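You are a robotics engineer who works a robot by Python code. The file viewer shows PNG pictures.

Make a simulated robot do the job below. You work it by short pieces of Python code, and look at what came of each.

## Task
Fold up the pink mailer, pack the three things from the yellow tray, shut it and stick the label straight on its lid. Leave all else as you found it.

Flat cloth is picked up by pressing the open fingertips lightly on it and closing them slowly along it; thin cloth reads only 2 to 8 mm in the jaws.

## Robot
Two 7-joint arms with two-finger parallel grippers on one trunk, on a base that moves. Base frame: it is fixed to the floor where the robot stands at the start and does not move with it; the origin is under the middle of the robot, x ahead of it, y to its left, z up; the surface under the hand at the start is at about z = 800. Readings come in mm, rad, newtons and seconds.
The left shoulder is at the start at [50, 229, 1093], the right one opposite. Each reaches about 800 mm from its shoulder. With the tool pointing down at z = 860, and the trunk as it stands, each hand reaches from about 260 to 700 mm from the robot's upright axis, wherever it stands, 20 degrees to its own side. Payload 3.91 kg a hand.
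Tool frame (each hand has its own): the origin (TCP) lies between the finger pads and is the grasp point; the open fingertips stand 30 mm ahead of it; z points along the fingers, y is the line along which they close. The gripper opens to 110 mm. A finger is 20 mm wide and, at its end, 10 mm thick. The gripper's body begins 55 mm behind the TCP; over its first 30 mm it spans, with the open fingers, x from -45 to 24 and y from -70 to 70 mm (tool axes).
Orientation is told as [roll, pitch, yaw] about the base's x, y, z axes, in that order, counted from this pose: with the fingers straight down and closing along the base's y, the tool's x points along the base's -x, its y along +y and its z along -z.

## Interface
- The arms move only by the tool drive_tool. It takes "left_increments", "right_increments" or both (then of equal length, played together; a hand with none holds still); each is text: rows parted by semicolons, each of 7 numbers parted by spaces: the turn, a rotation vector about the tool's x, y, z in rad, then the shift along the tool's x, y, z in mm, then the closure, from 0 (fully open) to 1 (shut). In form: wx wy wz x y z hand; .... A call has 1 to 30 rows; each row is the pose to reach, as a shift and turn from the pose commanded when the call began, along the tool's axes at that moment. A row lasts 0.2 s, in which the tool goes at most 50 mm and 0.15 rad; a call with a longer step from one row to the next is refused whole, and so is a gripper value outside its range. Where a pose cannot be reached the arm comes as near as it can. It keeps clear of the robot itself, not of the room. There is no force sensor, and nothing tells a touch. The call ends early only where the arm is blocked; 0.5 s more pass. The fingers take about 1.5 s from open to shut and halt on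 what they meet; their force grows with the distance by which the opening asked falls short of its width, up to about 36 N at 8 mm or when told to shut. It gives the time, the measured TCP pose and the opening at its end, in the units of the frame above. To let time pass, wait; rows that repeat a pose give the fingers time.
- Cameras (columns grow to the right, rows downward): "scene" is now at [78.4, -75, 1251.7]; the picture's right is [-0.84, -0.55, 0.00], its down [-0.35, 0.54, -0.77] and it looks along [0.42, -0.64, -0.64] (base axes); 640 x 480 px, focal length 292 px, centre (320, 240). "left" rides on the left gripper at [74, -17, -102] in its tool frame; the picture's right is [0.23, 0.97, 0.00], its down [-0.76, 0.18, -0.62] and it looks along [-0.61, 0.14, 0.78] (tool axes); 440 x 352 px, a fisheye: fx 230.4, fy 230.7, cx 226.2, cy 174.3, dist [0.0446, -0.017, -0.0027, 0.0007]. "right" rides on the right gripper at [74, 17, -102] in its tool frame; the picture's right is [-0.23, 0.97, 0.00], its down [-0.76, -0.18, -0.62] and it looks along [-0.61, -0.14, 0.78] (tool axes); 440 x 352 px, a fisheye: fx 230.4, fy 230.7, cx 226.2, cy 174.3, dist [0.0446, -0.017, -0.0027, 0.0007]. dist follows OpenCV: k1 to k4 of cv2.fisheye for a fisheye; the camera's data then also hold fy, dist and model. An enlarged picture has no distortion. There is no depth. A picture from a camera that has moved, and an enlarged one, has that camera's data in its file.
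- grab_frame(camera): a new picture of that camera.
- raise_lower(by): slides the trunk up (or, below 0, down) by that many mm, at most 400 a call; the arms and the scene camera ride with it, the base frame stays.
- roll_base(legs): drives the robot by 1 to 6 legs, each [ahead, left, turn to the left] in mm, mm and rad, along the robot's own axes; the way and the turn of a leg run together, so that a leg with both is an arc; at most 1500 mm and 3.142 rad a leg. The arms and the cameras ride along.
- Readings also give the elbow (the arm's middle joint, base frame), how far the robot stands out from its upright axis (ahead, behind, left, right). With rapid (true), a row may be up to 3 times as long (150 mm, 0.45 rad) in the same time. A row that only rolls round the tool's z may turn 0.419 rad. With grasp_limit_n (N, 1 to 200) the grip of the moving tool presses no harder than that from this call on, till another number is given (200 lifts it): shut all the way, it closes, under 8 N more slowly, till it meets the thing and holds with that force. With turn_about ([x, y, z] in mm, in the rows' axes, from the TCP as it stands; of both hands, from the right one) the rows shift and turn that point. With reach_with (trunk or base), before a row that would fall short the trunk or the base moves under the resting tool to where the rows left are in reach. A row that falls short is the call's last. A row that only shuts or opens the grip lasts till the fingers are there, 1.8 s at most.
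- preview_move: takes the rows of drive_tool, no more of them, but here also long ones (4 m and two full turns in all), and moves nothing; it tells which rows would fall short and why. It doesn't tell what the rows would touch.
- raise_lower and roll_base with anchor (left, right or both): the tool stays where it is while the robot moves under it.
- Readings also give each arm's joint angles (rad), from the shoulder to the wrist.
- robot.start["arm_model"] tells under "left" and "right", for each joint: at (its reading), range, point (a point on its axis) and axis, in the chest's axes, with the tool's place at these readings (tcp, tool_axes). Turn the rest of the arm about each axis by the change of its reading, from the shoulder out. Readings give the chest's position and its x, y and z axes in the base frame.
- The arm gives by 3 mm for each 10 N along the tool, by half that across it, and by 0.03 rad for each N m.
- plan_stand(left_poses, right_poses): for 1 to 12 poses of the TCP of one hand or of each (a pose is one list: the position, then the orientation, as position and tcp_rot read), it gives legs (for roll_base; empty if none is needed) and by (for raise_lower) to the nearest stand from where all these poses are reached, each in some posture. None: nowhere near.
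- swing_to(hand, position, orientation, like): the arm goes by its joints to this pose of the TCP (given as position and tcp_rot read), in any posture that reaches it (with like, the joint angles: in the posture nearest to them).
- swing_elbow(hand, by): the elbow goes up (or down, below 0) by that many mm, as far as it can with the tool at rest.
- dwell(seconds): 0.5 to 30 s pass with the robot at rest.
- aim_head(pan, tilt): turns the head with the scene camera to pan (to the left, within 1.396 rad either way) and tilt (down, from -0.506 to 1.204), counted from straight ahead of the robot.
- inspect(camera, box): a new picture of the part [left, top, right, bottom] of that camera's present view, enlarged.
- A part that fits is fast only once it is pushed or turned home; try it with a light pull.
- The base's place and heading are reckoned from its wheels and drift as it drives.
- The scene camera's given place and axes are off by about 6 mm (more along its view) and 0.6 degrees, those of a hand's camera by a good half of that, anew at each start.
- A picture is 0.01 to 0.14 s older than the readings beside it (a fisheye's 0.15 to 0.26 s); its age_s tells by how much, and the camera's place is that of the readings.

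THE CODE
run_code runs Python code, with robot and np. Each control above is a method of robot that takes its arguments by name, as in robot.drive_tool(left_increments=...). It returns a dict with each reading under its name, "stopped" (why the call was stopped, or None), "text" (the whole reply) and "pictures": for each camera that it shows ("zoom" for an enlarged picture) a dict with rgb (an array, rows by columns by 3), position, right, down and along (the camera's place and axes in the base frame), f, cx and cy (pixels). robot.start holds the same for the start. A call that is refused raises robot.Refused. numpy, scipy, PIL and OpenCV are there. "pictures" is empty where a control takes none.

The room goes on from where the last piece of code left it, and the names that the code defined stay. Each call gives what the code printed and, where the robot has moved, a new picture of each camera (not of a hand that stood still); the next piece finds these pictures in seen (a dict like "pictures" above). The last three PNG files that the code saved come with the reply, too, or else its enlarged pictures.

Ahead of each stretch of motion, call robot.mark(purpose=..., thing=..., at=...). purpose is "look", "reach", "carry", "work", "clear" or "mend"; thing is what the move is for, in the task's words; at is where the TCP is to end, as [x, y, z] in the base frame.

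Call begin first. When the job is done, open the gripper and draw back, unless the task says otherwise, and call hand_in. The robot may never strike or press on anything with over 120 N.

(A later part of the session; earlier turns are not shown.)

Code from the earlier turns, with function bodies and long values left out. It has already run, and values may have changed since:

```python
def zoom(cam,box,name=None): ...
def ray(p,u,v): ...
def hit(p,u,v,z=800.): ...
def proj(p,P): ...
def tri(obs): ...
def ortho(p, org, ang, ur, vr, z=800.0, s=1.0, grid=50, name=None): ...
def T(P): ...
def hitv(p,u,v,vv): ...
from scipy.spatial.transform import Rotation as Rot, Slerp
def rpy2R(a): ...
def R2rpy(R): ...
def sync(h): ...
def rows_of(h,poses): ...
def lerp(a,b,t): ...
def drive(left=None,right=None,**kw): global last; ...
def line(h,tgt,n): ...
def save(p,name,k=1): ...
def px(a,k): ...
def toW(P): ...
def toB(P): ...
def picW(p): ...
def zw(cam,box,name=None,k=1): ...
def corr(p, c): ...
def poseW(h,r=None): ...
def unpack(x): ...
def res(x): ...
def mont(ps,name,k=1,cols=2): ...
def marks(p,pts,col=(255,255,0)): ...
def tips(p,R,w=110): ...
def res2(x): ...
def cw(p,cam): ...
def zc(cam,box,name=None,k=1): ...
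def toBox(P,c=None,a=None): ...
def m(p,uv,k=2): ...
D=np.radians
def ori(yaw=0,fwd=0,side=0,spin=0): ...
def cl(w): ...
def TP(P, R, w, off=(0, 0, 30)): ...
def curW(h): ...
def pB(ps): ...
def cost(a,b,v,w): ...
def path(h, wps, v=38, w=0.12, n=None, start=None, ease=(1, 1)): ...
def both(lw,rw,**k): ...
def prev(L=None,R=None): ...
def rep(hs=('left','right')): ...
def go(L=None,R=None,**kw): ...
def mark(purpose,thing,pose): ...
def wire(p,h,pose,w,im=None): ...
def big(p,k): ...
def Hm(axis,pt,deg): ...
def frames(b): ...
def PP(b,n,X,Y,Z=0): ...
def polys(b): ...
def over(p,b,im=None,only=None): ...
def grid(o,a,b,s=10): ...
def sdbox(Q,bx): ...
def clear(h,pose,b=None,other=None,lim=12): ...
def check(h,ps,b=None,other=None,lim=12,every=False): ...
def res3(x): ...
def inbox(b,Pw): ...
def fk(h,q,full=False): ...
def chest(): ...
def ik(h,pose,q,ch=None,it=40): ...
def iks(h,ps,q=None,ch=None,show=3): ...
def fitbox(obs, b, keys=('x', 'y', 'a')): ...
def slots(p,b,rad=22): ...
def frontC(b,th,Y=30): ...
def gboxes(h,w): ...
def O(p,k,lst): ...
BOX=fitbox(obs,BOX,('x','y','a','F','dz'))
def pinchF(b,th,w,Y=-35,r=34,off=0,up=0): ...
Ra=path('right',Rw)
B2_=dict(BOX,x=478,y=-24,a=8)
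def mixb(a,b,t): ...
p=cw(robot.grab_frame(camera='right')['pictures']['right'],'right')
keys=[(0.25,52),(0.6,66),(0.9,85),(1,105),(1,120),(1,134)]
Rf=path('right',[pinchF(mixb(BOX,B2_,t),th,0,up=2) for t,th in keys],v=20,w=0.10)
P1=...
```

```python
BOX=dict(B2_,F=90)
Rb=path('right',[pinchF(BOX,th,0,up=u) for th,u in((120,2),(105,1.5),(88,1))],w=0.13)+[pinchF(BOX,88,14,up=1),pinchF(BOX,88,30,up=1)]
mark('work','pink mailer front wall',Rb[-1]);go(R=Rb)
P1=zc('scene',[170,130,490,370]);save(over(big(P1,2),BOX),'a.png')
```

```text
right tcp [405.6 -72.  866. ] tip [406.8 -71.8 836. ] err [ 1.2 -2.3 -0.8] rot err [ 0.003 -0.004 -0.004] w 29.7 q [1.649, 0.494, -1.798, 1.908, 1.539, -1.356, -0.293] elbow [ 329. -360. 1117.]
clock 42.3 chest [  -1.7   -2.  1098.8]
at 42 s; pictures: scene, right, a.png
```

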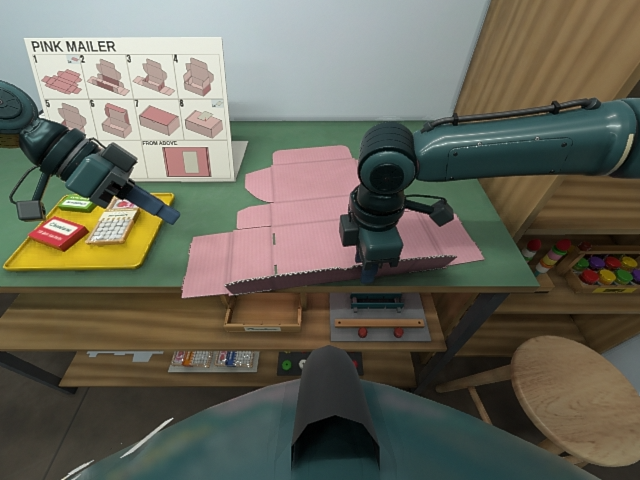

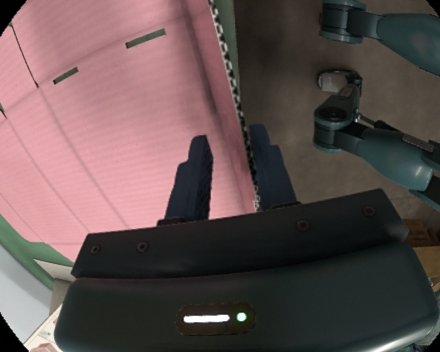

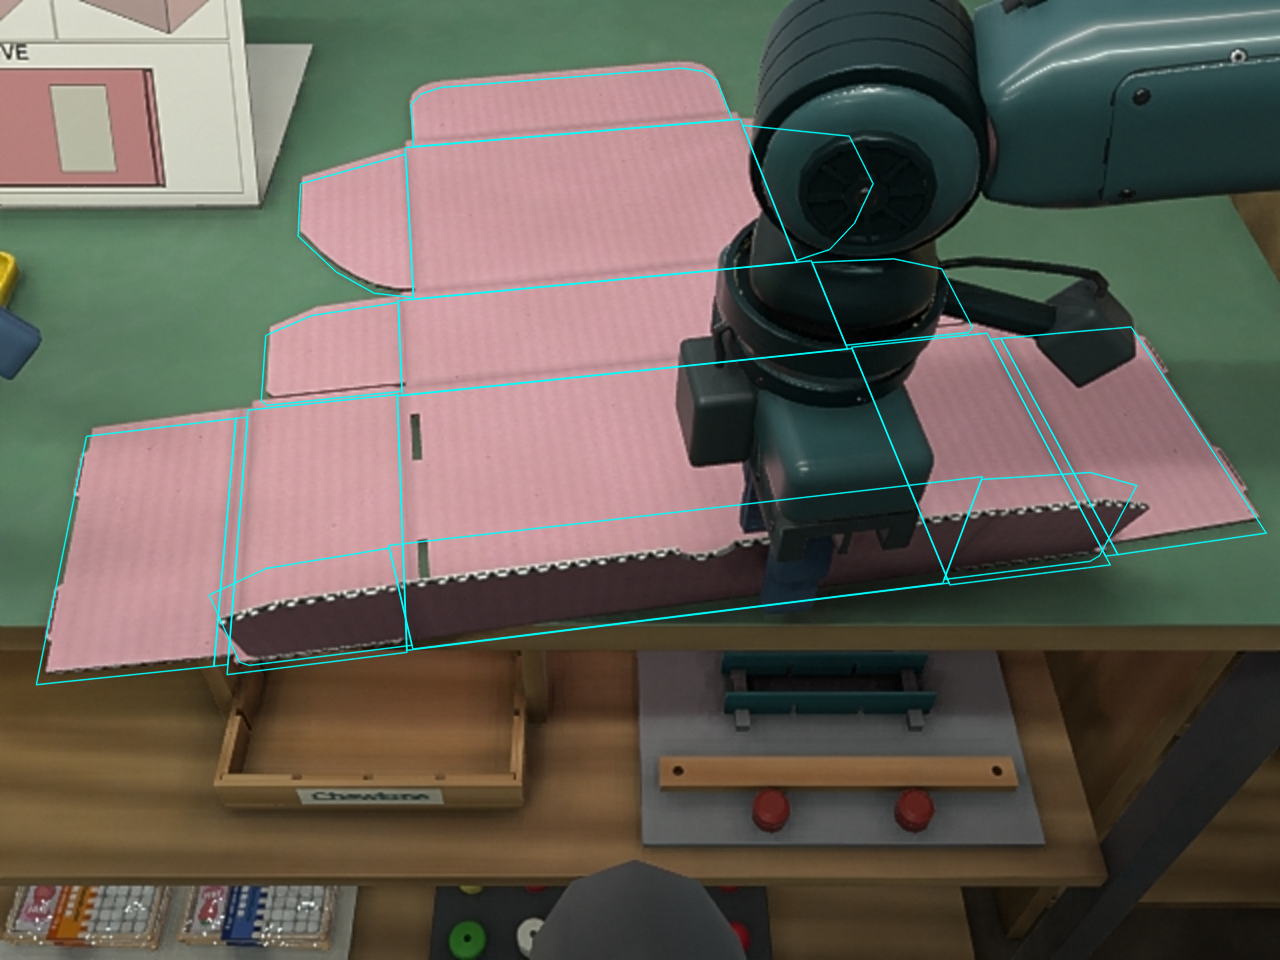

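```python
obs=O(P1,2,[((416,437),'base',40.6,114.7),((91,429),'rL',71,276),((45,671),'rL',-71,276),((1258,517),'rR',-71,-276),((1134,323),'rR',71,-276),((221,619),'eFL',-133.3,190.6),((1148,504),'eFR',-133.3,-190.6),((396,582),'F',-151.5,118.6),((983,513),'F',-151.5,-118.6)])
b3=fitbox(obs,BOX,('x','y','a','F','dz'))
print(clear('right',poseW('right')+(cl(29.7),),b3))
P3=zc('right',[170,90,310,230]);save(over(big(P3,2),b3,only=['F']),'a.png')
```

```text
{'x': 484.4, 'y': -24.8, 'a': 8.0, 'F': 74.0, 'dz': -0.8} resid [-0.2  0.3  1.6 -0.7  0.3 -0.   0.7  3.1 -4.4 -1.7 -2.6 -0.4 -0.7  1.2 -0.  -0.6  5.4 -1.5]
{'tip+/F': 5.7, 'fin+/F': 2.1}
at 42 s; pictures: a.png
```

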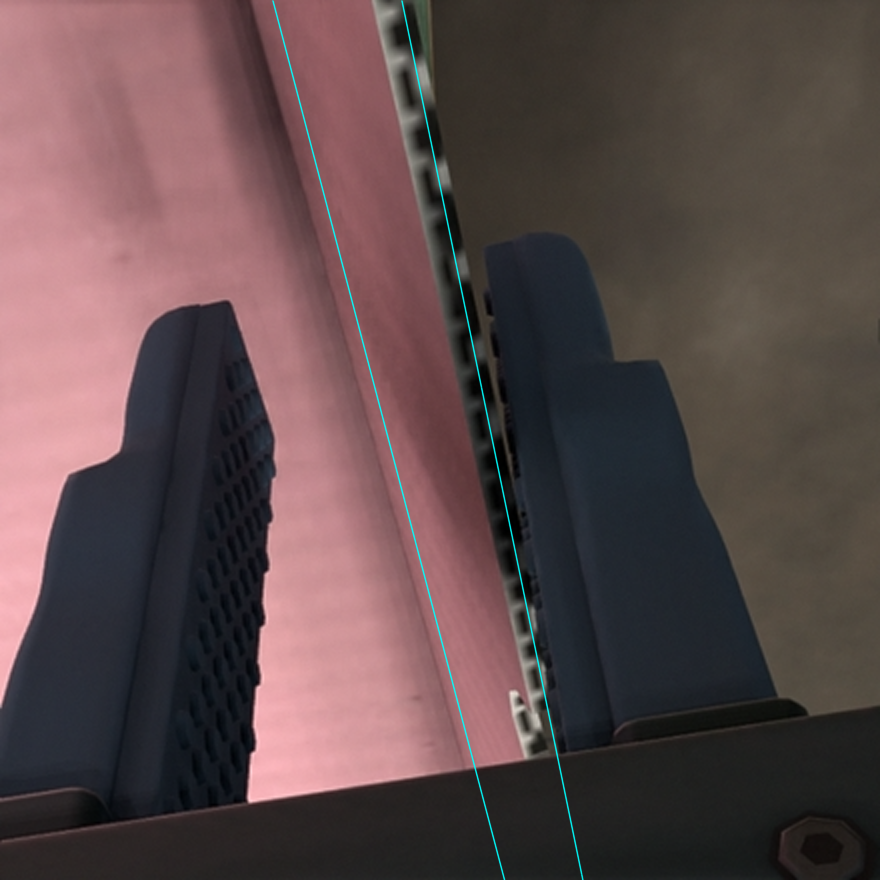

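```python
BOX=dict(b3,dz=0,x=484.0,F=73.5)
def tipped(b,p,lift=0):
    # blank b pitched up by p about its front crease
    f=PP(dict(b,pitch=0,dz=0),'base',-77,0,-1.2);q=dict(b,pitch=-p,dz=0);d=f-PP(q,'base',-77,0,-1.2)
    return dict(q,x=q['x']+d[0],y=q['y']+d[1],dz=d[2]+lift)
def pinchEar(b,w,n='eBL',r=42,s=30,eps=35,back=0,off=0):
    M=frames(b)[n];sx=1 if n[1]=='B' else -1;sy=1 if n[2]=='L' else -1;e=D(eps)
    z=-np.array([sx*np.sin(e),sy*np.cos(e),0]);x=np.array([-sx*np.cos(e),sy*np.sin(e),0]);R=M[:3,:3]@np.stack([x,np.cross(z,x),z],1)
    P=(M@np.r_[np.array([sx*(77+r),sy*(119+s),-1.2+off])-back*z,1])[:3]
    return TP(P,R,w)
B3_=dict(BOX,x=494,y=-34,a=16,F=66)
Bt=tipped(B3_,28)
Rt=path('right',[pinchF(mixb(BOX,B3_,.5),56,0,up=3),pinchF(B3_,38,0,up=2)],start=pinchF(BOX,74,0))
iks('right',Rt,show=2);check('right',Rt)
print({n:V.max(0).round(0) for n,V in polys(Bt).items() if n in('wL','flap','rL')})
Lq=path('left',[pinchEar(Bt,40,back=95),pinchEar(Bt,36,back=45),pinchEar(Bt,36)])
q=iks('left',Lq,show=4);check('left',Lq,Bt,Rt[-1])
def backstate(b,th,p0):
    p=np.interp(th,[p0,p0+40],[p0,0]);return dict(tipped(b,p,np.interp(th,[p0,p0+40],[0,1.5])),B=th-p,eBL=-np.interp(th,[112,150,162],[0,22,26]),F=73)
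Bs=[backstate(B3_,th,28) for th in(28,38,48,58,68,80,92,104,116,128,140,150,160)]
Ls=[pinchEar(b,0) for b in Bs];iks('left',Ls,q,show=1)
for b,l in zip(Bs,Ls): print(round(b['B']),{k:v for k,v in clear('left',l,b).items() if 'eBL' not in k})
```

```text
0 [ 1.68  0.54 -1.89  2.15  1.16 -1.28 -0.02] 0.0 0.0 elb [ 323. -374. 1123.] wr [ 332.  -85. 1043.]
2 [ 1.66  0.59 -1.96  2.3   0.83 -1.29  0.12] 0.0 0.0 elb [ 315. -389. 1115.] wr [ 291. -104. 1022.]
4 [ 1.59  0.65 -2.07  2.4   0.43 -1.33  0.23] 0.0 0.0 elb [ 306. -404. 1095.] wr [ 257. -126.  991.]
6 [ 1.52  0.69 -2.16  2.43  0.11 -1.35  0.28] 0.0 0.0 elb [ 297. -416. 1074.] wr [ 237. -144.  960.]
right min margin (np.float64(0.08), 'j4', 6) worst err 0.0
right 7 rows; nearest: {}
{'flap': array([ 821.,  149., 1012.]), 'wL': array([703., 199., 977.]), 'rL': array([491., 247., 873.])}
0 [ 1.56  1.12 -1.61  1.61  2.26 -1.24 -0.6 ] 0.0 0.0 elb [ 200.  498. 1096.] wr [ 474.  377. 1079.]
4 [ 1.41  0.66 -1.48  0.69  2.53 -1.7  -0.76] 0.0 0.0 elb [ 302.  401. 1059.] wr [ 601.  413. 1026.]
8 [ 1.27  0.47 -1.25  0.43  2.53 -1.84 -0.67] 0.0 0.0 elb [ 322.  350. 1021.] wr [616. 386. 967.]
10 [ 1.19  0.53 -1.22  0.73  2.53 -1.64 -0.58] 0.0 0.0 elb [ 308.  368. 1002.] wr [603. 340. 953.]
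left min margin (np.float64(0.12), 'j6', 7) worst err 15.9
left 11 rows; nearest: {}
0 [ 1.19  0.53 -1.22  0.73  2.52 -1.64 -0.58] 0.0 0.0 elb [ 307.  368. 1002.] wr [603. 340. 953.]
1 [ 1.18  0.58 -1.22  0.83  2.46 -1.54 -0.69] 0.0 0.0 elb [ 301.  381. 1004.] wr [595. 337. 961.]
2 [ 1.17  0.64 -1.22  0.96  2.39 -1.42 -0.78] 0.0 0.0 elb [ 290.  397. 1002.] wr [581. 334. 965.]
3 [ 1.13  0.7  -1.22  1.1   2.32 -1.28 -0.87] 0.0 0.0 elb [ 276.  413. 1000.] wr [562. 328. 964.]
4 [ 1.09  0.77 -1.22  1.25  2.24 -1.13 -0.95] 0.0 0.0 elb [260. 429. 996.] wr [538. 321. 959.]
5 [ 1.07  0.86 -1.22  1.45  2.14 -0.96 -0.99] 0.0 0.0 elb [ 240.  450. 1000.] wr [506. 312. 969.]
6 [ 1.04  0.94 -1.23  1.62  2.01 -0.78 -1.02] 0.0 0.0 elb [ 222.  466. 1004.] wr [472. 302. 972.]
7 [ 1.01  1.   -1.27  1.77  1.84 -0.6  -1.03] 0.0 0.0 elb [ 206.  478. 1007.] wr [439. 293. 967.]
8 [ 0.99  1.04 -1.3   1.86  1.66 -0.46 -1.06] 0.0 0.0 elb [ 195.  485. 1009.] wr [414. 285. 959.]
9 [ 0.99  1.05 -1.32  1.9   1.54 -0.43 -1.17] 0.0 0.0 elb [ 193.  487. 1010.] wr [404. 280. 957.]
10 [ 1.01  1.06 -1.36  1.95  1.31 -0.42 -1.18] 0.0 0.0 elb [ 192.  488. 1012.] wr [392. 271. 957.]
11 [ 1.    1.06 -1.37  2.    1.04 -0.43 -1.12] 0.0 0.0 elb [ 192.  488. 1010.] wr [380. 260. 956.]
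12 [ 0.9   1.05 -1.32  2.06  0.7  -0.46 -1.01] 0.0 0.0 elb [184. 487. 997.] wr [361. 249. 946.]
left min margin (np.float64(0.34), 'j5', 0) worst err 0.0
0 {}
17 {}
34 {}
51 {}
68 {}
80 {}
92 {}
104 {}
116 {}
128 {}
140 {}
150 {}
160 {}
at 42 s; pictures: none, as the robot has not moved
```

```python
def pinchEar(b,w,n='eBL',r=42,s=30,eps=35,back=0,off=0):
    M=frames(b)[n];sx=1 if n[1]=='B' else -1;sy=1 if n[2]=='L' else -1;e=D(eps)
    z=-np.array([sx*np.sin(e),sy*np.cos(e),0]);x=np.array([-sx*np.cos(e),sy*np.sin(e),0]);R=M[:3,:3]@np.stack([x,np.cross(z,x),z],1)
    P=(M@np.r_[np.array([sx*(77+r),sy*(119+s),-1.2+off])-back*z,1])[:3]
    return TP(P,R,w)
R1=[pinchF(BOX,81,24),pinchF(BOX,75,12),pinchF(BOX,75,0),pinchF(BOX,75,0),pinchF(BOX,75,0)]
R2=path('right',[pinchF(mixb(BOX,B3_,.5),57,0,up=3),pinchF(B3_,39,0,up=2)],w=0.09,start=R1[-1])
Lq=path('left',[pinchEar(Bt,44,r=25,s=125,eps=28)],n=len(R1+R2))
iks('left',Lq,show=0);check('left',Lq,Bt)
if prev(Lq,R1+R2):
    mark('work','pink mailer',R2[-1]);go(Lq,R1+R2)
    P1=zc('scene',[130,60,490,330]);save(over(big(P1,2),Bt),'a.png')
```

```text
left min margin (np.float64(0.33), 'j5', 9) worst err 0.0
left 14 rows; nearest: {}
preview 14 rows: every row is in reach
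left tcp [509.9 251.5 892.9] tip [505.3 222.6 886.4] err [ 0.6 -0.3  0.5] rot err [-0.003  0.     0.002] w 44.5 q [1.124, 0.848, -1.321, 0.972, 2.726, -1.564, -0.684] elbow [ 248.  446. 1005.]
right tcp [ 381.7 -103.1  845. ] tip [404.1 -96.8 826. ] err [-0.1 -0.5  0.9] rot err [ 0.     0.003 -0.005] w 2.6 q [1.499, 0.709, -2.122, 2.431, 0.141, -1.347, 0.251] elbow [ 295. -421. 1070.]
clock 45.9 chest [  -1.2   -3.1 1098.8]
at 46 s; pictures: scene, right, left, a.png
```

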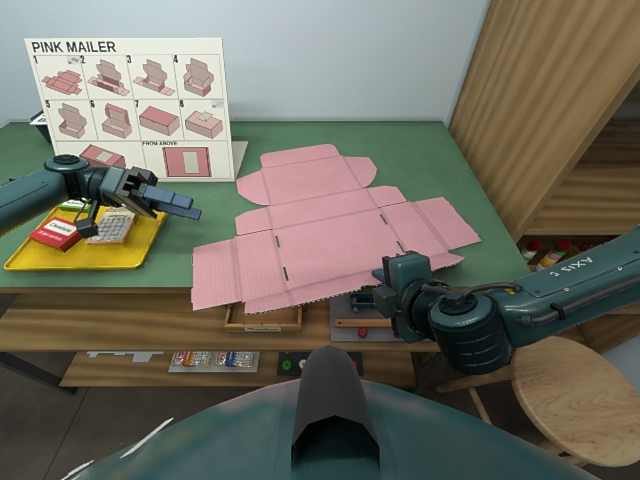

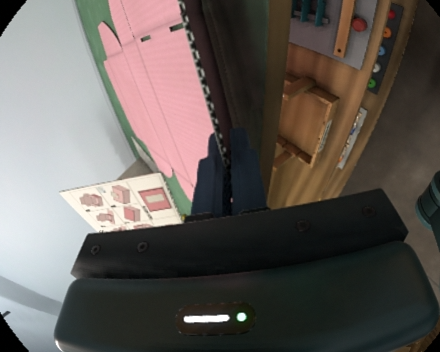

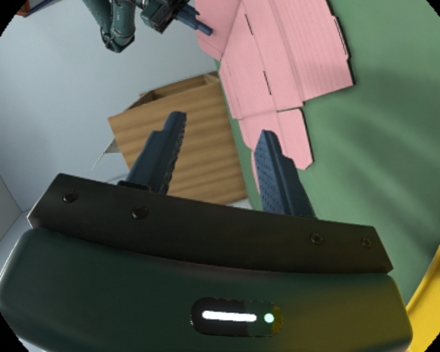

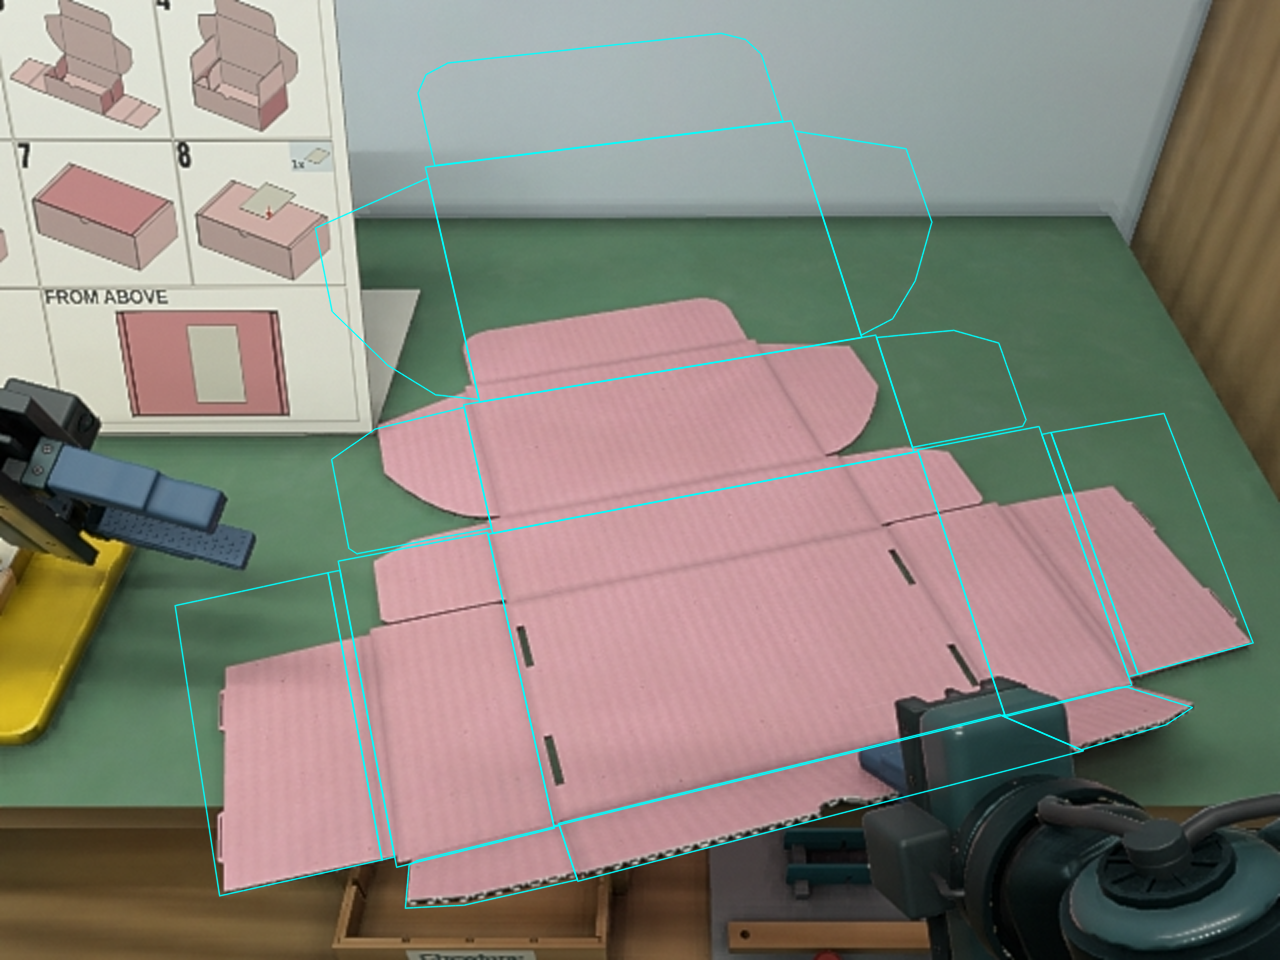

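```python
P2=zc('left',[180,0,380,200],'b.png',2)
obs=O(P1,2,[((525,646),'base',40.6,114.7),((554,760),'base',-40.6,114.7),((902,567),'base',40.6,-114.7),((963,664),'base',-40.6,-114.7),((226,667),'rL',71,276),((223,890),'rL',-71,276),((1115,486),'rR',71,-276),((1251,641),'rR',-71,-276),((407,901),'eFL',-133.3,190.6),((1191,704),'eFR',-133.3,-190.6),
((374,561),'eBL',133.3,190.6),((949,451),'eBR',133.3,-190.6),((378,430),'wL',270,176),((384,472),'wL',218,176),((849,346),'wR',270,-176),((878,388),'wR',218,-176),((466,386),'lid',300,110),((755,339),'lid',300,-110)])
b4=fitbox(obs,dict(B3_,F=43,pitch=-3,dz=5),('x','y','a','F','dz','pitch','roll','B','lid'))
save(over(big(P2,2),b4),'b.png');print({n:(V[:,2].min().round(0),V[:,2].max().round(0)) for n,V in polys(b4).items()})
```

```text
{'x': 494.6, 'y': -34.9, 'a': 15.8, 'F': 38.4, 'dz': 1.0, 'pitch': 0.3, 'roll': -0.1, 'B': -0.4, 'lid': 0.5} resid [-0.3 -0.3 -0.5 -0.3 -0.1 -0.9  0.  -0.   0.   0.1  0.7  0.2 -1.8 -0.3 -0.   0.8 -0.3  0.1  1.1 -0.1 -0.5  0.9 -0.1  0.6 -0.3 -2.1  0.4  0.7  1.3
  0.8  0.2 -1.9  0.3  1.  -0.2  0.6]
{'base': (np.float64(803.0), np.float64(805.0)), 'F': (np.float64(804.0), np.float64(851.0)), 'B': (np.float64(802.0), np.float64(804.0)), 'lid': (np.float64(802.0), np.float64(803.0)), 'flap': (np.float64(802.0), np.float64(802.0)), 'eFL': (np.float64(806.0), np.float64(850.0)), 'eBL': (np.float64(802.0), np.float64(803.0)), 'wL': (np.float64(802.0), np.float64(802.0)), 'sL': (np.float64(803.0), np.float64(804.0)), 'tL': (np.float64(803.0), np.float64(804.0)), 'rL': (np.float64(803.0), np.float64(804.0)), 'eFR': (np.float64(806.0), np.float64(850.0)), 'eBR': (np.float64(803.0), np.float64(804.0)), 'wR': (np.float64(802.0), np.float64(803.0)), 'sR': (np.float64(804.0), np.float64(805.0)), 'tR': (np.float64(804.0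), np.float64(805.0)), 'rR': (np.float64(804.0), np.float64(805.0))}
at 46 s; pictures: b.png
```

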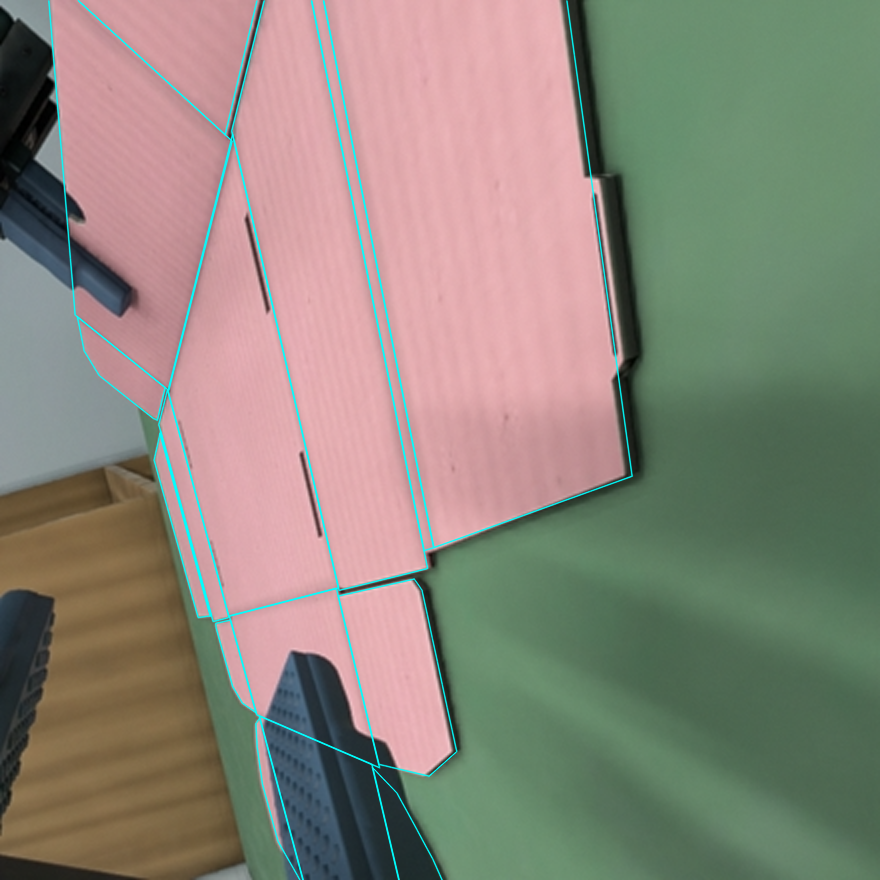

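```python
BOX=dict(B3_,F=39)
def rolled(b,rl,Yp=-280):
    f=PP(dict(b,roll=0,pitch=0,dz=0),'base',0,Yp,-1.2);q=dict(b,roll=rl,pitch=0,dz=0);d=f-PP(q,'base',0,Yp,-1.2)
    return dict(q,x=q['x']+d[0],y=q['y']+d[1],dz=d[2])
def rigid(pose,b0,b1,n='base'):
    M=frames(b1)[n]@np.linalg.inv(frames(b0)[n]);return (M[:3,:3]@pose[0]+M[:3,3],M[:3,:3]@pose[1],pose[2])
B4_=dict(BOX,x=494,y=-40,a=22);Br=rolled(B4_,16)
c1=curW('right')
Rr=path('right',[rigid(c1,BOX,rolled(mixb(BOX,B4_,t),16*t)) for t in(.33,.66,1)],v=14,w=0.06)
iks('right',Rr,show=3);check('right',Rr)
Lq=path('left',[pinchEar(Br,50,r=32,s=122,eps=30)],n=len(Rr));q=iks('left',Lq,show=3)
check('left',Lq,[rolled(mixb(BOX,B4_,t),16*t) for t in np.linspace(0,1,len(Lq)+1)[1:]],lim=25)
iks('left',[pinchEar(Br,36)],q,show=1);prev(Lq,Rr)
print({n:V.max(0).round(0) for n,V in polys(Br).items() if n in('wL','flap','rL')})
```

```text
0 [ 1.52  0.74 -2.12  2.44  0.15 -1.31  0.25] 0.0 0.0 elb [ 290. -427. 1075.] wr [ 242. -150.  969.]
3 [ 1.63  0.95 -2.1   2.49  0.23 -1.03  0.19] 0.0 0.0 elb [ 244. -474. 1101.] wr [ 257. -190. 1002.]
6 [ 1.75  1.11 -2.11  2.48  0.39 -0.77  0.09] 0.0 0.0 elb [ 201. -503. 1116.] wr [ 273. -225. 1025.]
right min margin (np.float64(0.02), 'j4', 3) worst err 0.0
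right 7 rows; nearest: {}
0 [ 0.99  0.82 -1.02  0.99  2.53 -1.61 -0.53] 0.0 0.0 elb [242. 440. 984.] wr [539. 433. 940.]
3 [ 1.03  0.83 -1.01  1.05  2.53 -1.59 -0.16] 0.0 0.0 elb [243. 444. 994.] wr [543. 424. 971.]
6 [ 1.07  0.84 -1.    1.09  2.53 -1.57  0.15] 0.0 0.0 elb [ 247.  446. 1003.] wr [546. 417. 998.]
left min margin (np.float64(0.33), 'j5', 0) worst err 0.0
left 7 rows; nearest: {'rail/tray': (17.2, 0), 'body/tray': (22.8, 0), 'tip+/rL': (23.3, 3)}
0 [ 1.17  0.51 -1.07  0.74  2.46 -1.65  0.08] 0.0 0.0 elb [309. 363. 998.] wr [607. 335. 970.]
left min margin (np.float64(0.36), 'j6', 0) worst err 0.0
preview 7 rows: every row is in reach
{'flap': array([870., 174., 909.]), 'wL': array([730., 208., 929.]), 'rL': array([493., 223., 956.])}
at 46 s; pictures: scene
```

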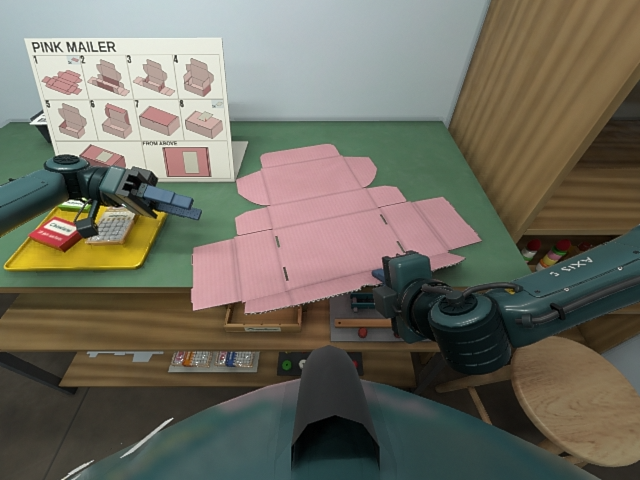

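```python
B4_=dict(BOX,x=504,y=-54,a=22);Br=rolled(B4_,16)
def st(t): 
    b=mixb(BOX,B4_,t);b['a']=BOX['a']+(B4_['a']-BOX['a'])*t*t;return rolled(b,16*t)
Rr=path('right',[rigid(c1,BOX,st(t)) for t in(.25,.5,.75,1)],v=12,w=0.05)
print([polys(st(t))['wL'][:,1].max().round(0) for t in np.linspace(0,1,6)])
Lq=path('left',[pinchEar(Br,50,r=30,s=122,eps=30)],n=len(Rr));iks('right',Rr,show=0);iks('left',Lq+[pinchEar(Br,36)],show=0)
if prev(Lq,Rr):
    mark('work','pink mailer',Rr[-1]);go(Lq,Rr)
    P1=zc('scene',[130,60,490,330]);save(over(big(P1,2),Br),'a.png')
    P2=cw(robot.grab_frame(camera='left')['pictures']['left'],'left');save(over(big(P2,2.5),Br),'b.png')
```

```text
[np.float64(210.0), np.float64(206.0), np.float64(203.0), np.float64(200.0), np.float64(197.0), np.float64(194.0)]
right min margin (np.float64(0.03), 'j4', 4) worst err 0.0
left min margin (np.float64(0.33), 'j5', 0) worst err 0.0
preview 9 rows: every row is in reach
left tcp [524.9 219.6 951.5] tip [520.4 190.8 944.3] err [-0.1  0.  -1.1] rot err [ 0.    -0.     0.002] w 49.3 q [1.089, 0.799, -1.016, 1.075, 2.519, -1.55, 0.155] elbow [ 255.  439. 1000.]
right tcp [ 407.7 -154.6  909.5] tip [ 427.5 -141.   891.5] err [ 0.2 -1.  -0.5] rot err [ 0.003 -0.006 -0.001] w 2.6 q [1.765, 1.173, -2.119, 2.45, 0.421, -0.702, 0.017] elbow [ 185. -511. 1112.]
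clock 48.2 chest [  -1.1   -3.  1098.4]
at 48 s; pictures: scene, right, left, a.png, b.png
```

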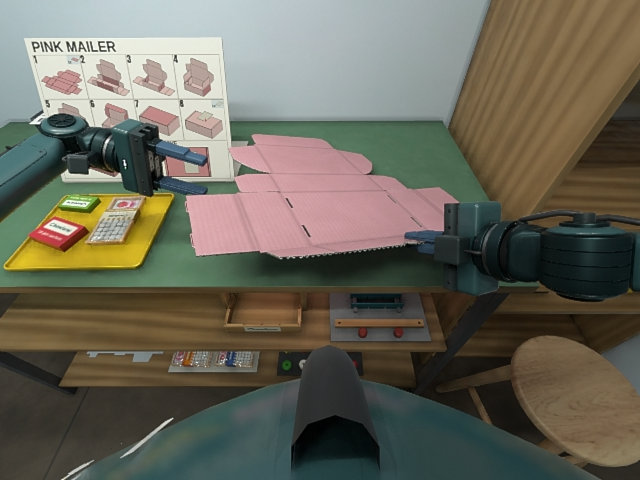

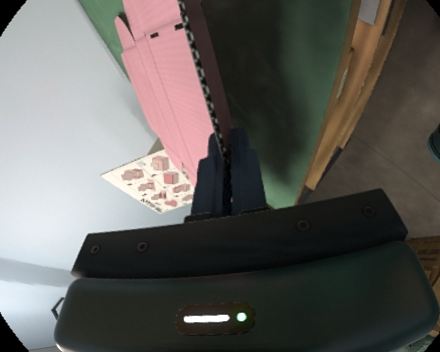

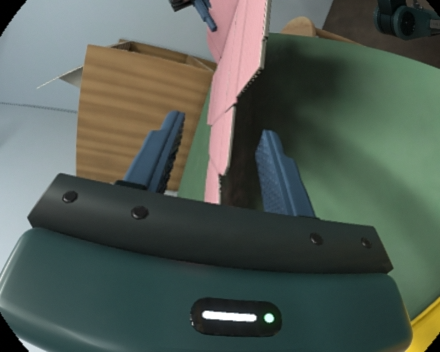

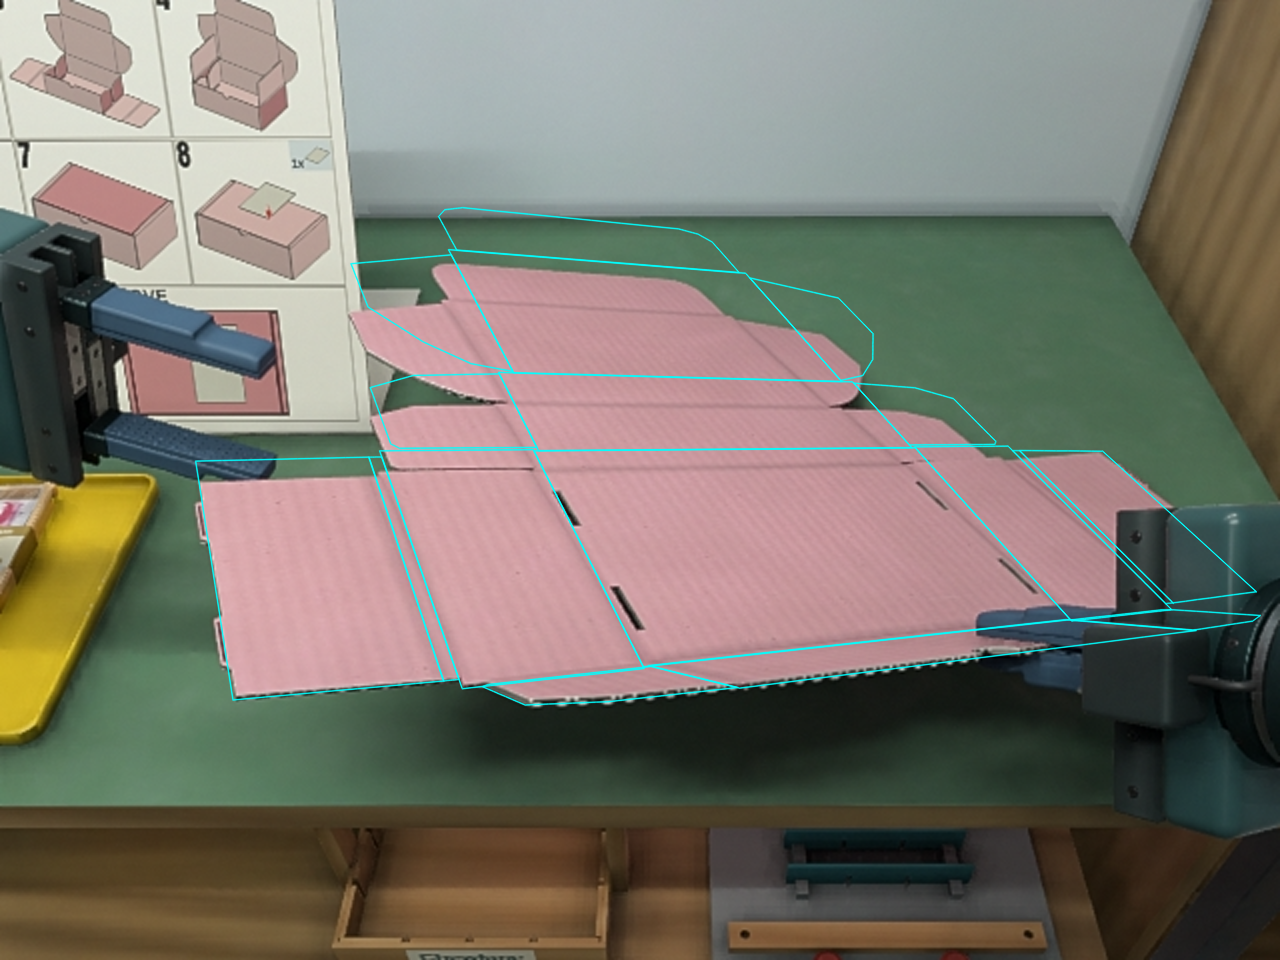

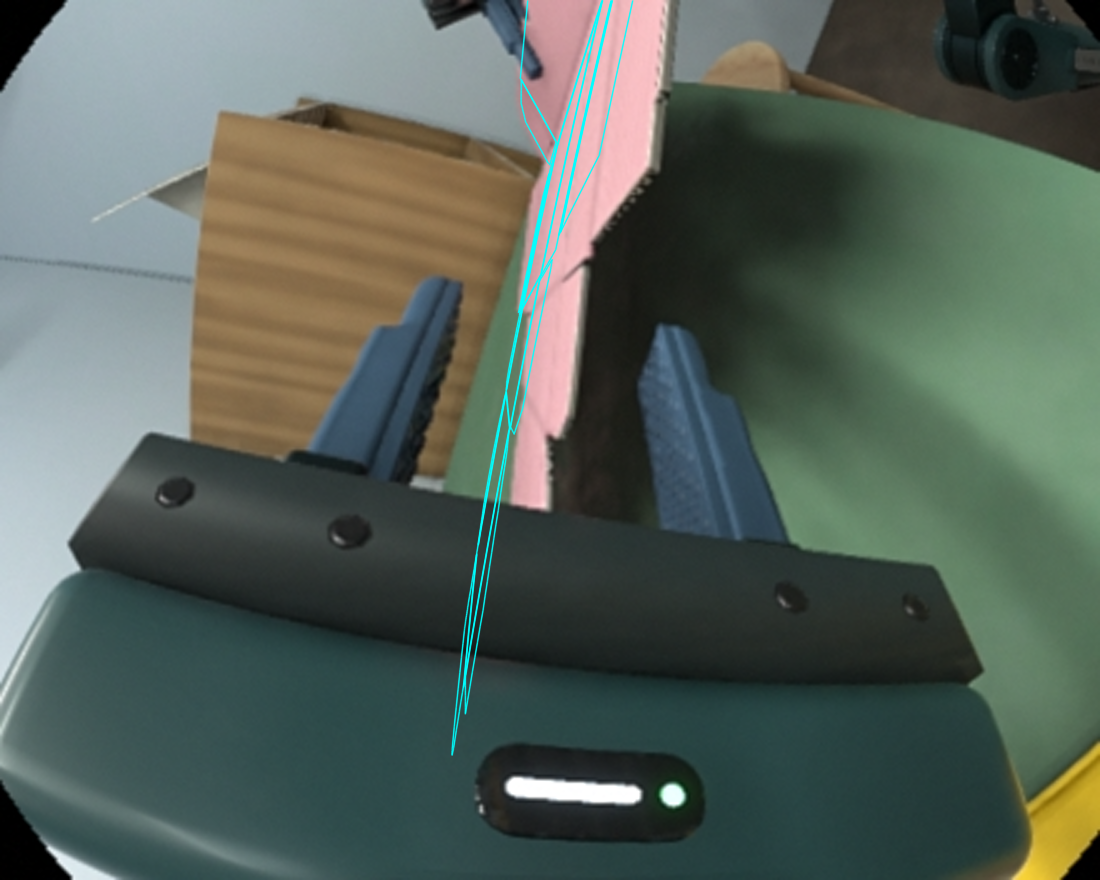

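```python
obs=O(P1,2,[((567,508),'base',40.6,114.7),((627,608),'base',-40.6,114.7),((932,495),'base',40.6,-114.7),((1018,576),'base',-40.6,-114.7),((202,483),'rL',71,276),((235,697),'rL',-71,276),((1101,452),'rR',71,-276),((460,684),'sL',-78,197),((381,473),'sL',78,197),
((371,416),'eBL',133.3,190.6),((409,406),'eBL',146,166),((349,313),'wL',270,176),((367,347),'wL',218,176),((825,334),'wR',270,-176),((861,370),'wR',218,-176),((442,299),'lid',300,110),((534,469),'base',78,119)])
obs+=O(P2,2.5,[((563,435),'eBL',133.3,190.6),((585,268),'eBL',83,190.6),((652,168),'rL',71,276),((594,240),'sL',78,197)])
b4=fitbox(obs,dict(Br,F=35,pitch=4),('x','y','a','dz','pitch','roll','B','lid','sL','sR','eBL'))
print({n:(V[:,2].min().round(0),V[:,2].max().round(0)) for n,V in polys(b4).items()})
Lq=path('left',[pinchEar(b4,44,r=40,s=85,eps=33)+(18,),pinchEar(b4,34)+(14,)]);iks('left',Lq,show=0);check('left',Lq,b4);prev(Lq)
save(over(big(P2,2.5),b4),'b.png')
```

```text
{'x': 507.2, 'y': -63.1, 'a': 23.4, 'dz': 72.5, 'pitch': 5.0, 'roll': 16.1, 'B': -0.8, 'lid': 0.8, 'sL': -0.3, 'sR': 4.1, 'eBL': 1.0} resid [-0.7  0.1 -0.3 -0.   0.2  0.6 -0.   0.1 -1.5  0.4 -0.2 -0.3 -0.4 -0.2  1.2  0.1 -1.3 -0.4 -0.9 -0.1  1.5 -0.   0.2 -0.7 -0.6  1.1  0.   1.9 -0.6
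 -2.6  1.4 -0.2 -0.1  0.1  1.8 -7.2 -1.1  1.3  0.4 -0.3 -1.2  5.3]
{'base': (np.float64(835.0), np.float64(916.0)), 'F': (np.float64(849.0), np.float64(961.0)), 'B': (np.float64(828.0), np.float64(902.0)), 'lid': (np.float64(818.0), np.float64(892.0)), 'flap': (np.float64(815.0), np.float64(877.0)), 'eFL': (np.float64(917.0), np.float64(971.0)), 'eBL': (np.float64(894.0), np.float64(922.0)), 'wL': (np.float64(879.0), np.float64(904.0)), 'sL': (np.float64(902.0), np.float64(936.0)), 'tL': (np.float64(923.0), np.float64(938.0)), 'rL': (np.float64(925.0), np.float64(957.0)), 'eFR': (np.float64(832.0), np.float64(894.0)), 'eBR': (np.float64(810.0), np.float64(836.0)), 'wR': (np.float64(802.0), np.float64(831.0)), 'sR': (np.float64(819.0), np.float64(849.0)), 'tR': (np.float64(819.0), np.float64(833.0)), 'rR': (np.float64(804.0), np.float64(831.0))}
left min margin (np.float64(0.34), 'j6', 7) worst err 0.0
left 8 rows; nearest: {}
preview 8 rows: every row is in reach
at 48 s; pictures: scene, b.png
```

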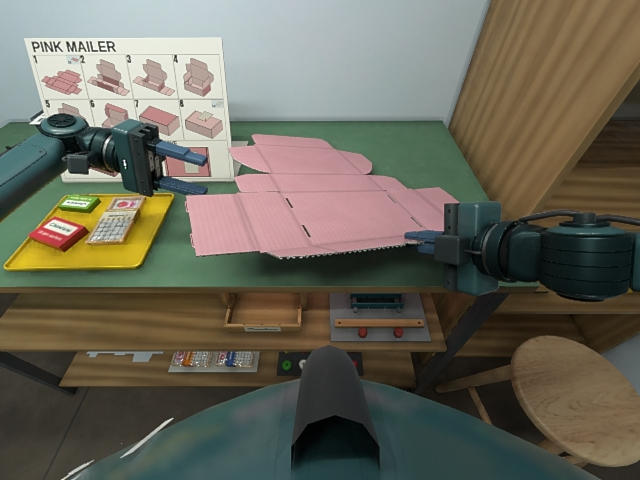

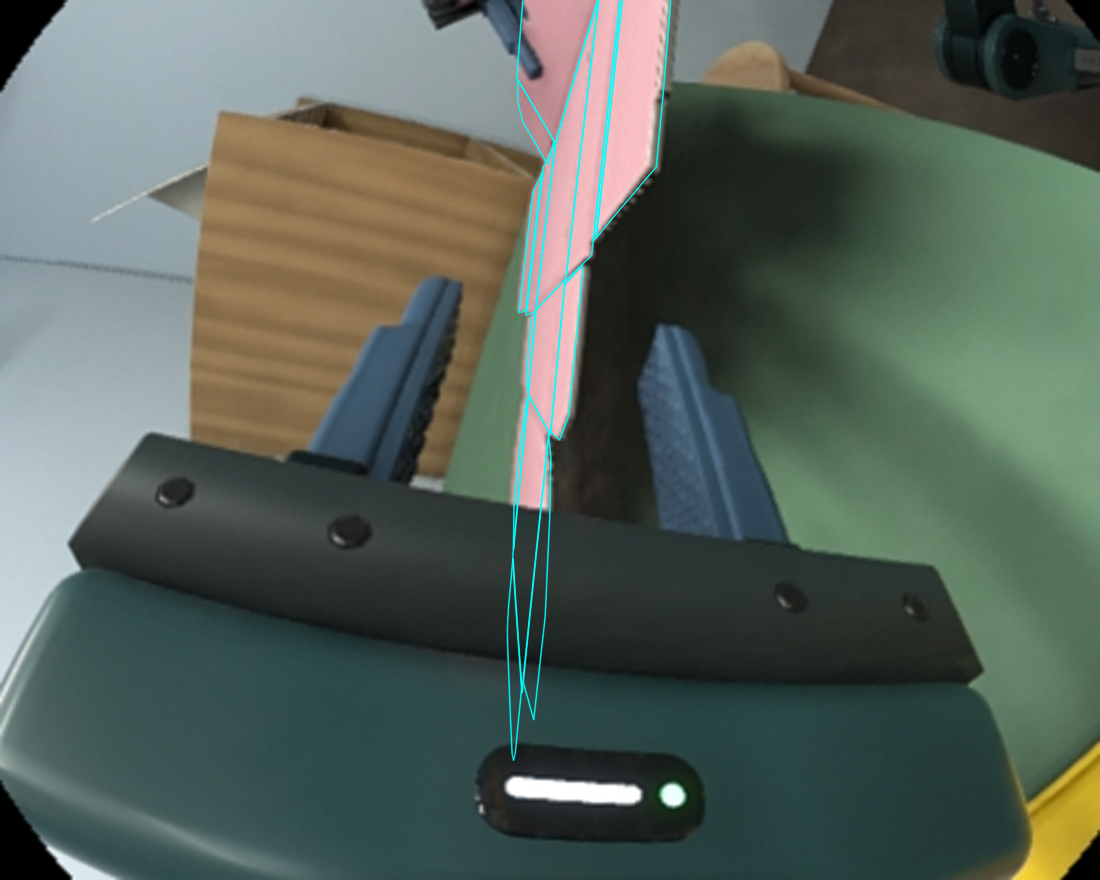

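```python
BOX=b4
mark('reach','pink mailer back wall',Lq[-1]);go(Lq+[pinchEar(b4,18),pinchEar(b4,0),pinchEar(b4,0),pinchEar(b4,0)])
P1=zc('scene',[200,120,340,225]);save(over(big(P1,2),b4),'a.png')
P2=cw(robot.grab_frame(camera='left')['pictures']['left'],'left');save(over(big(P2,2.5),b4),'b.png')
```

```text
left tcp [569.6 145.5 910.8] tip [562.6 116.9 905.3] err [ 0.5 -0.2  0.2] rot err [ 0.002 -0.001 -0.002] w 2.1 q [1.161, 0.431, -1.056, 0.607, 2.461, -1.674, 0.11] elbow [319. 342. 991.]
clock 51.5 chest [  -1.1   -3.1 1098.4]
at 52 s; pictures: scene, left, a.png, b.png
```

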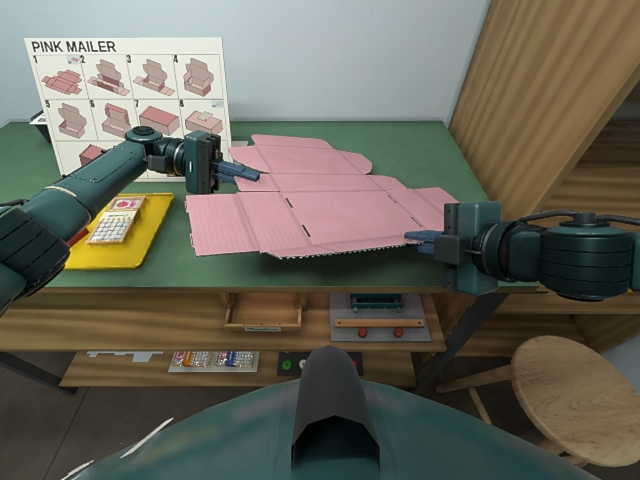

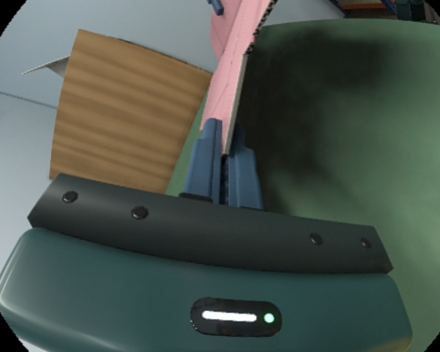

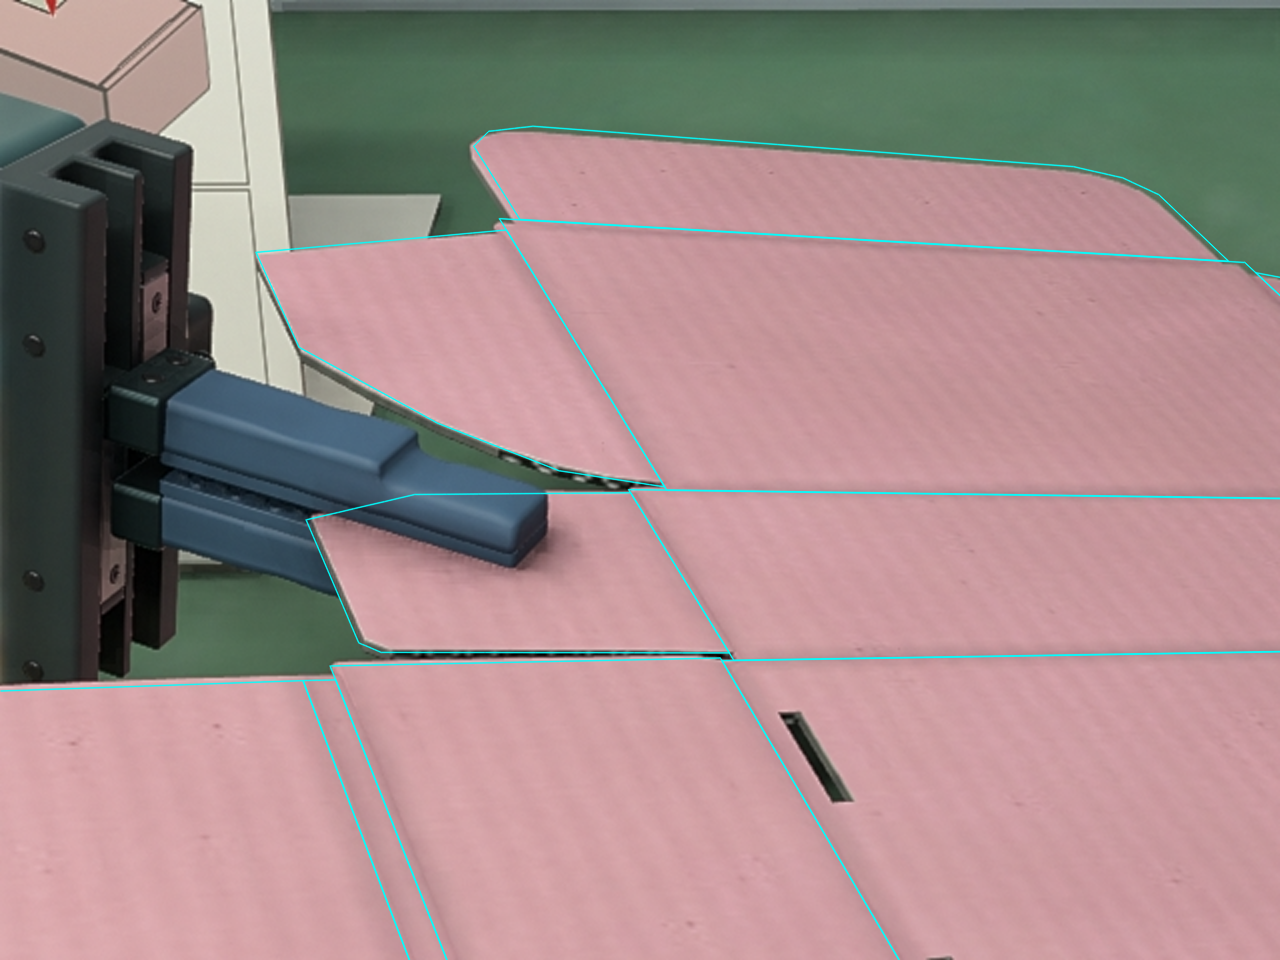

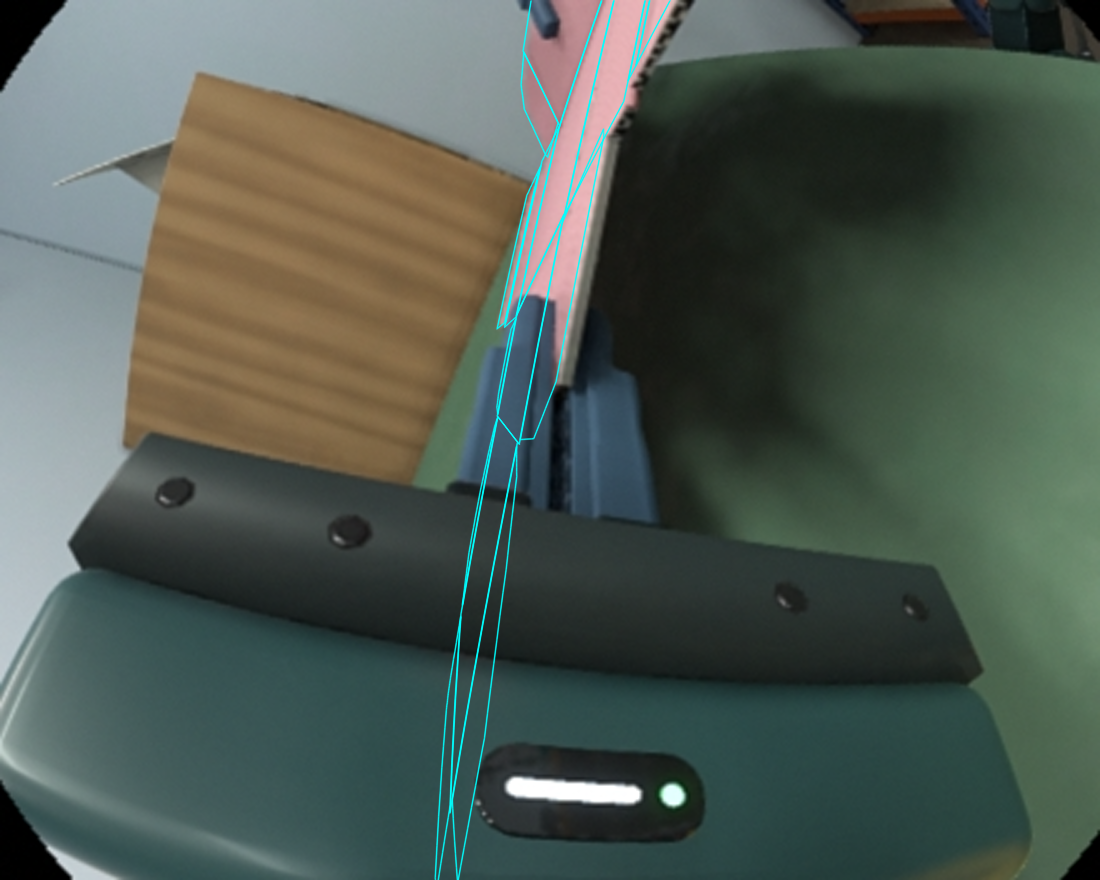

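```python
c1=curW('right');tipR=c1[0]+30*c1[1][:,2];zR=c1[1][:,2];print(zR,c1[1][:,1],c1[1][:,0])
Rst=Rot.from_rotvec(np.array([-np.sin(D(22)),np.cos(D(22)),0])*D(20)).as_matrix()@c1[1]
Rw=[(c1[0],c1[1],cl(34)),TP(tipR-zR*58+[0,0,0],Rst,64)+(20,),TP([365,-260,945],ori(fwd=12,side=14,spin=80),60),TP([345,-365,935],ori(spin=35),60)]
Ro=path('right',Rw);iks('right',Ro,show=3);check('right',Ro,dict(b4,F=37),lim=10)
Bf=dict(B4_,x=500,y=-45,a=20,sR=0)
def backstate(b,th,p0):
    p=np.interp(th,[p0,p0+40],[p0,0]);return dict(tipped(b,p,np.interp(th,[p0,p0+40],[0,1.5])),B=th-p,eBL=-np.interp(th,[112,150,162],[0,22,26]),F=45)
Bs=[backstate(Bf,th,28) for th in(28,38,48,58,68,80,92,104,116,128,140,150,160)]
Ls=[pinchEar(b,0) for b in Bs]
La=path('left',Ls[:1],v=15,w=0.09);iks('left',La+Ls,show=0);check('left',La+Ls)
for b in Bs[4:]: print(round(b['B']),clear('right',Ro[-1],b,lim=40),end=' ')
prev(None,Ro);prev(La+Ls)
```

```text
[ 0.656  0.452 -0.605] [-0.664 -0.037 -0.747] [ 0.36  -0.891 -0.276]
0 [ 1.77  1.16 -2.12  2.45  0.43 -0.71  0.02] 0.0 0.0 elb [ 187. -510. 1116.] wr [ 283. -239. 1025.]
3 [ 1.95  1.14 -2.17  2.45  0.79 -0.74 -0.15] 0.0 0.0 elb [ 187. -507. 1140.] wr [ 290. -238. 1056.]
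6 [ 2.26  1.21 -2.2   2.42  1.51 -0.96 -0.47] 0.0 0.0 elb [ 153. -516. 1168.] wr [ 300. -257. 1127.]
9 [ 2.36  1.36 -2.2   2.29  1.77 -1.27 -0.54] 0.0 0.0 elb [ 114. -532. 1146.] wr [ 321. -314. 1154.]
12 [ 2.4   1.43 -2.22  2.24  1.75 -1.45 -0.31] 0.0 0.0 elb [  98. -537. 1134.] wr [ 323. -339. 1159.]
15 [ 2.4   1.45 -2.23  2.18  1.73 -1.59 -0.07] 0.0 0.0 elb [  95. -538. 1130.] wr [ 335. -359. 1159.]
17 [ 2.37  1.43 -2.23  2.14  1.73 -1.64  0.06] 0.0 0.0 elb [  99. -537. 1132.] wr [ 345. -365. 1155.]
right min margin (np.float64(0.06), 'j4', 4) worst err 0.0
right 18 rows; nearest: {'tip+/F': (5.8, 0), 'fin+/F': (7.2, 0), 'tip-/F': (0.4, 0), 'fin-/F': (-0.7, 0)}
left min margin (np.float64(0.34), 'j6', 0) worst err 0.0
left 22 rows; nearest: {}
68 {} 80 {} 92 {} 104 {} 116 {} 128 {} 140 {} 150 {} 160 {} preview 18 rows: every row is in reach
preview 22 rows: every row is in reach
at 52 s; pictures: scene
```

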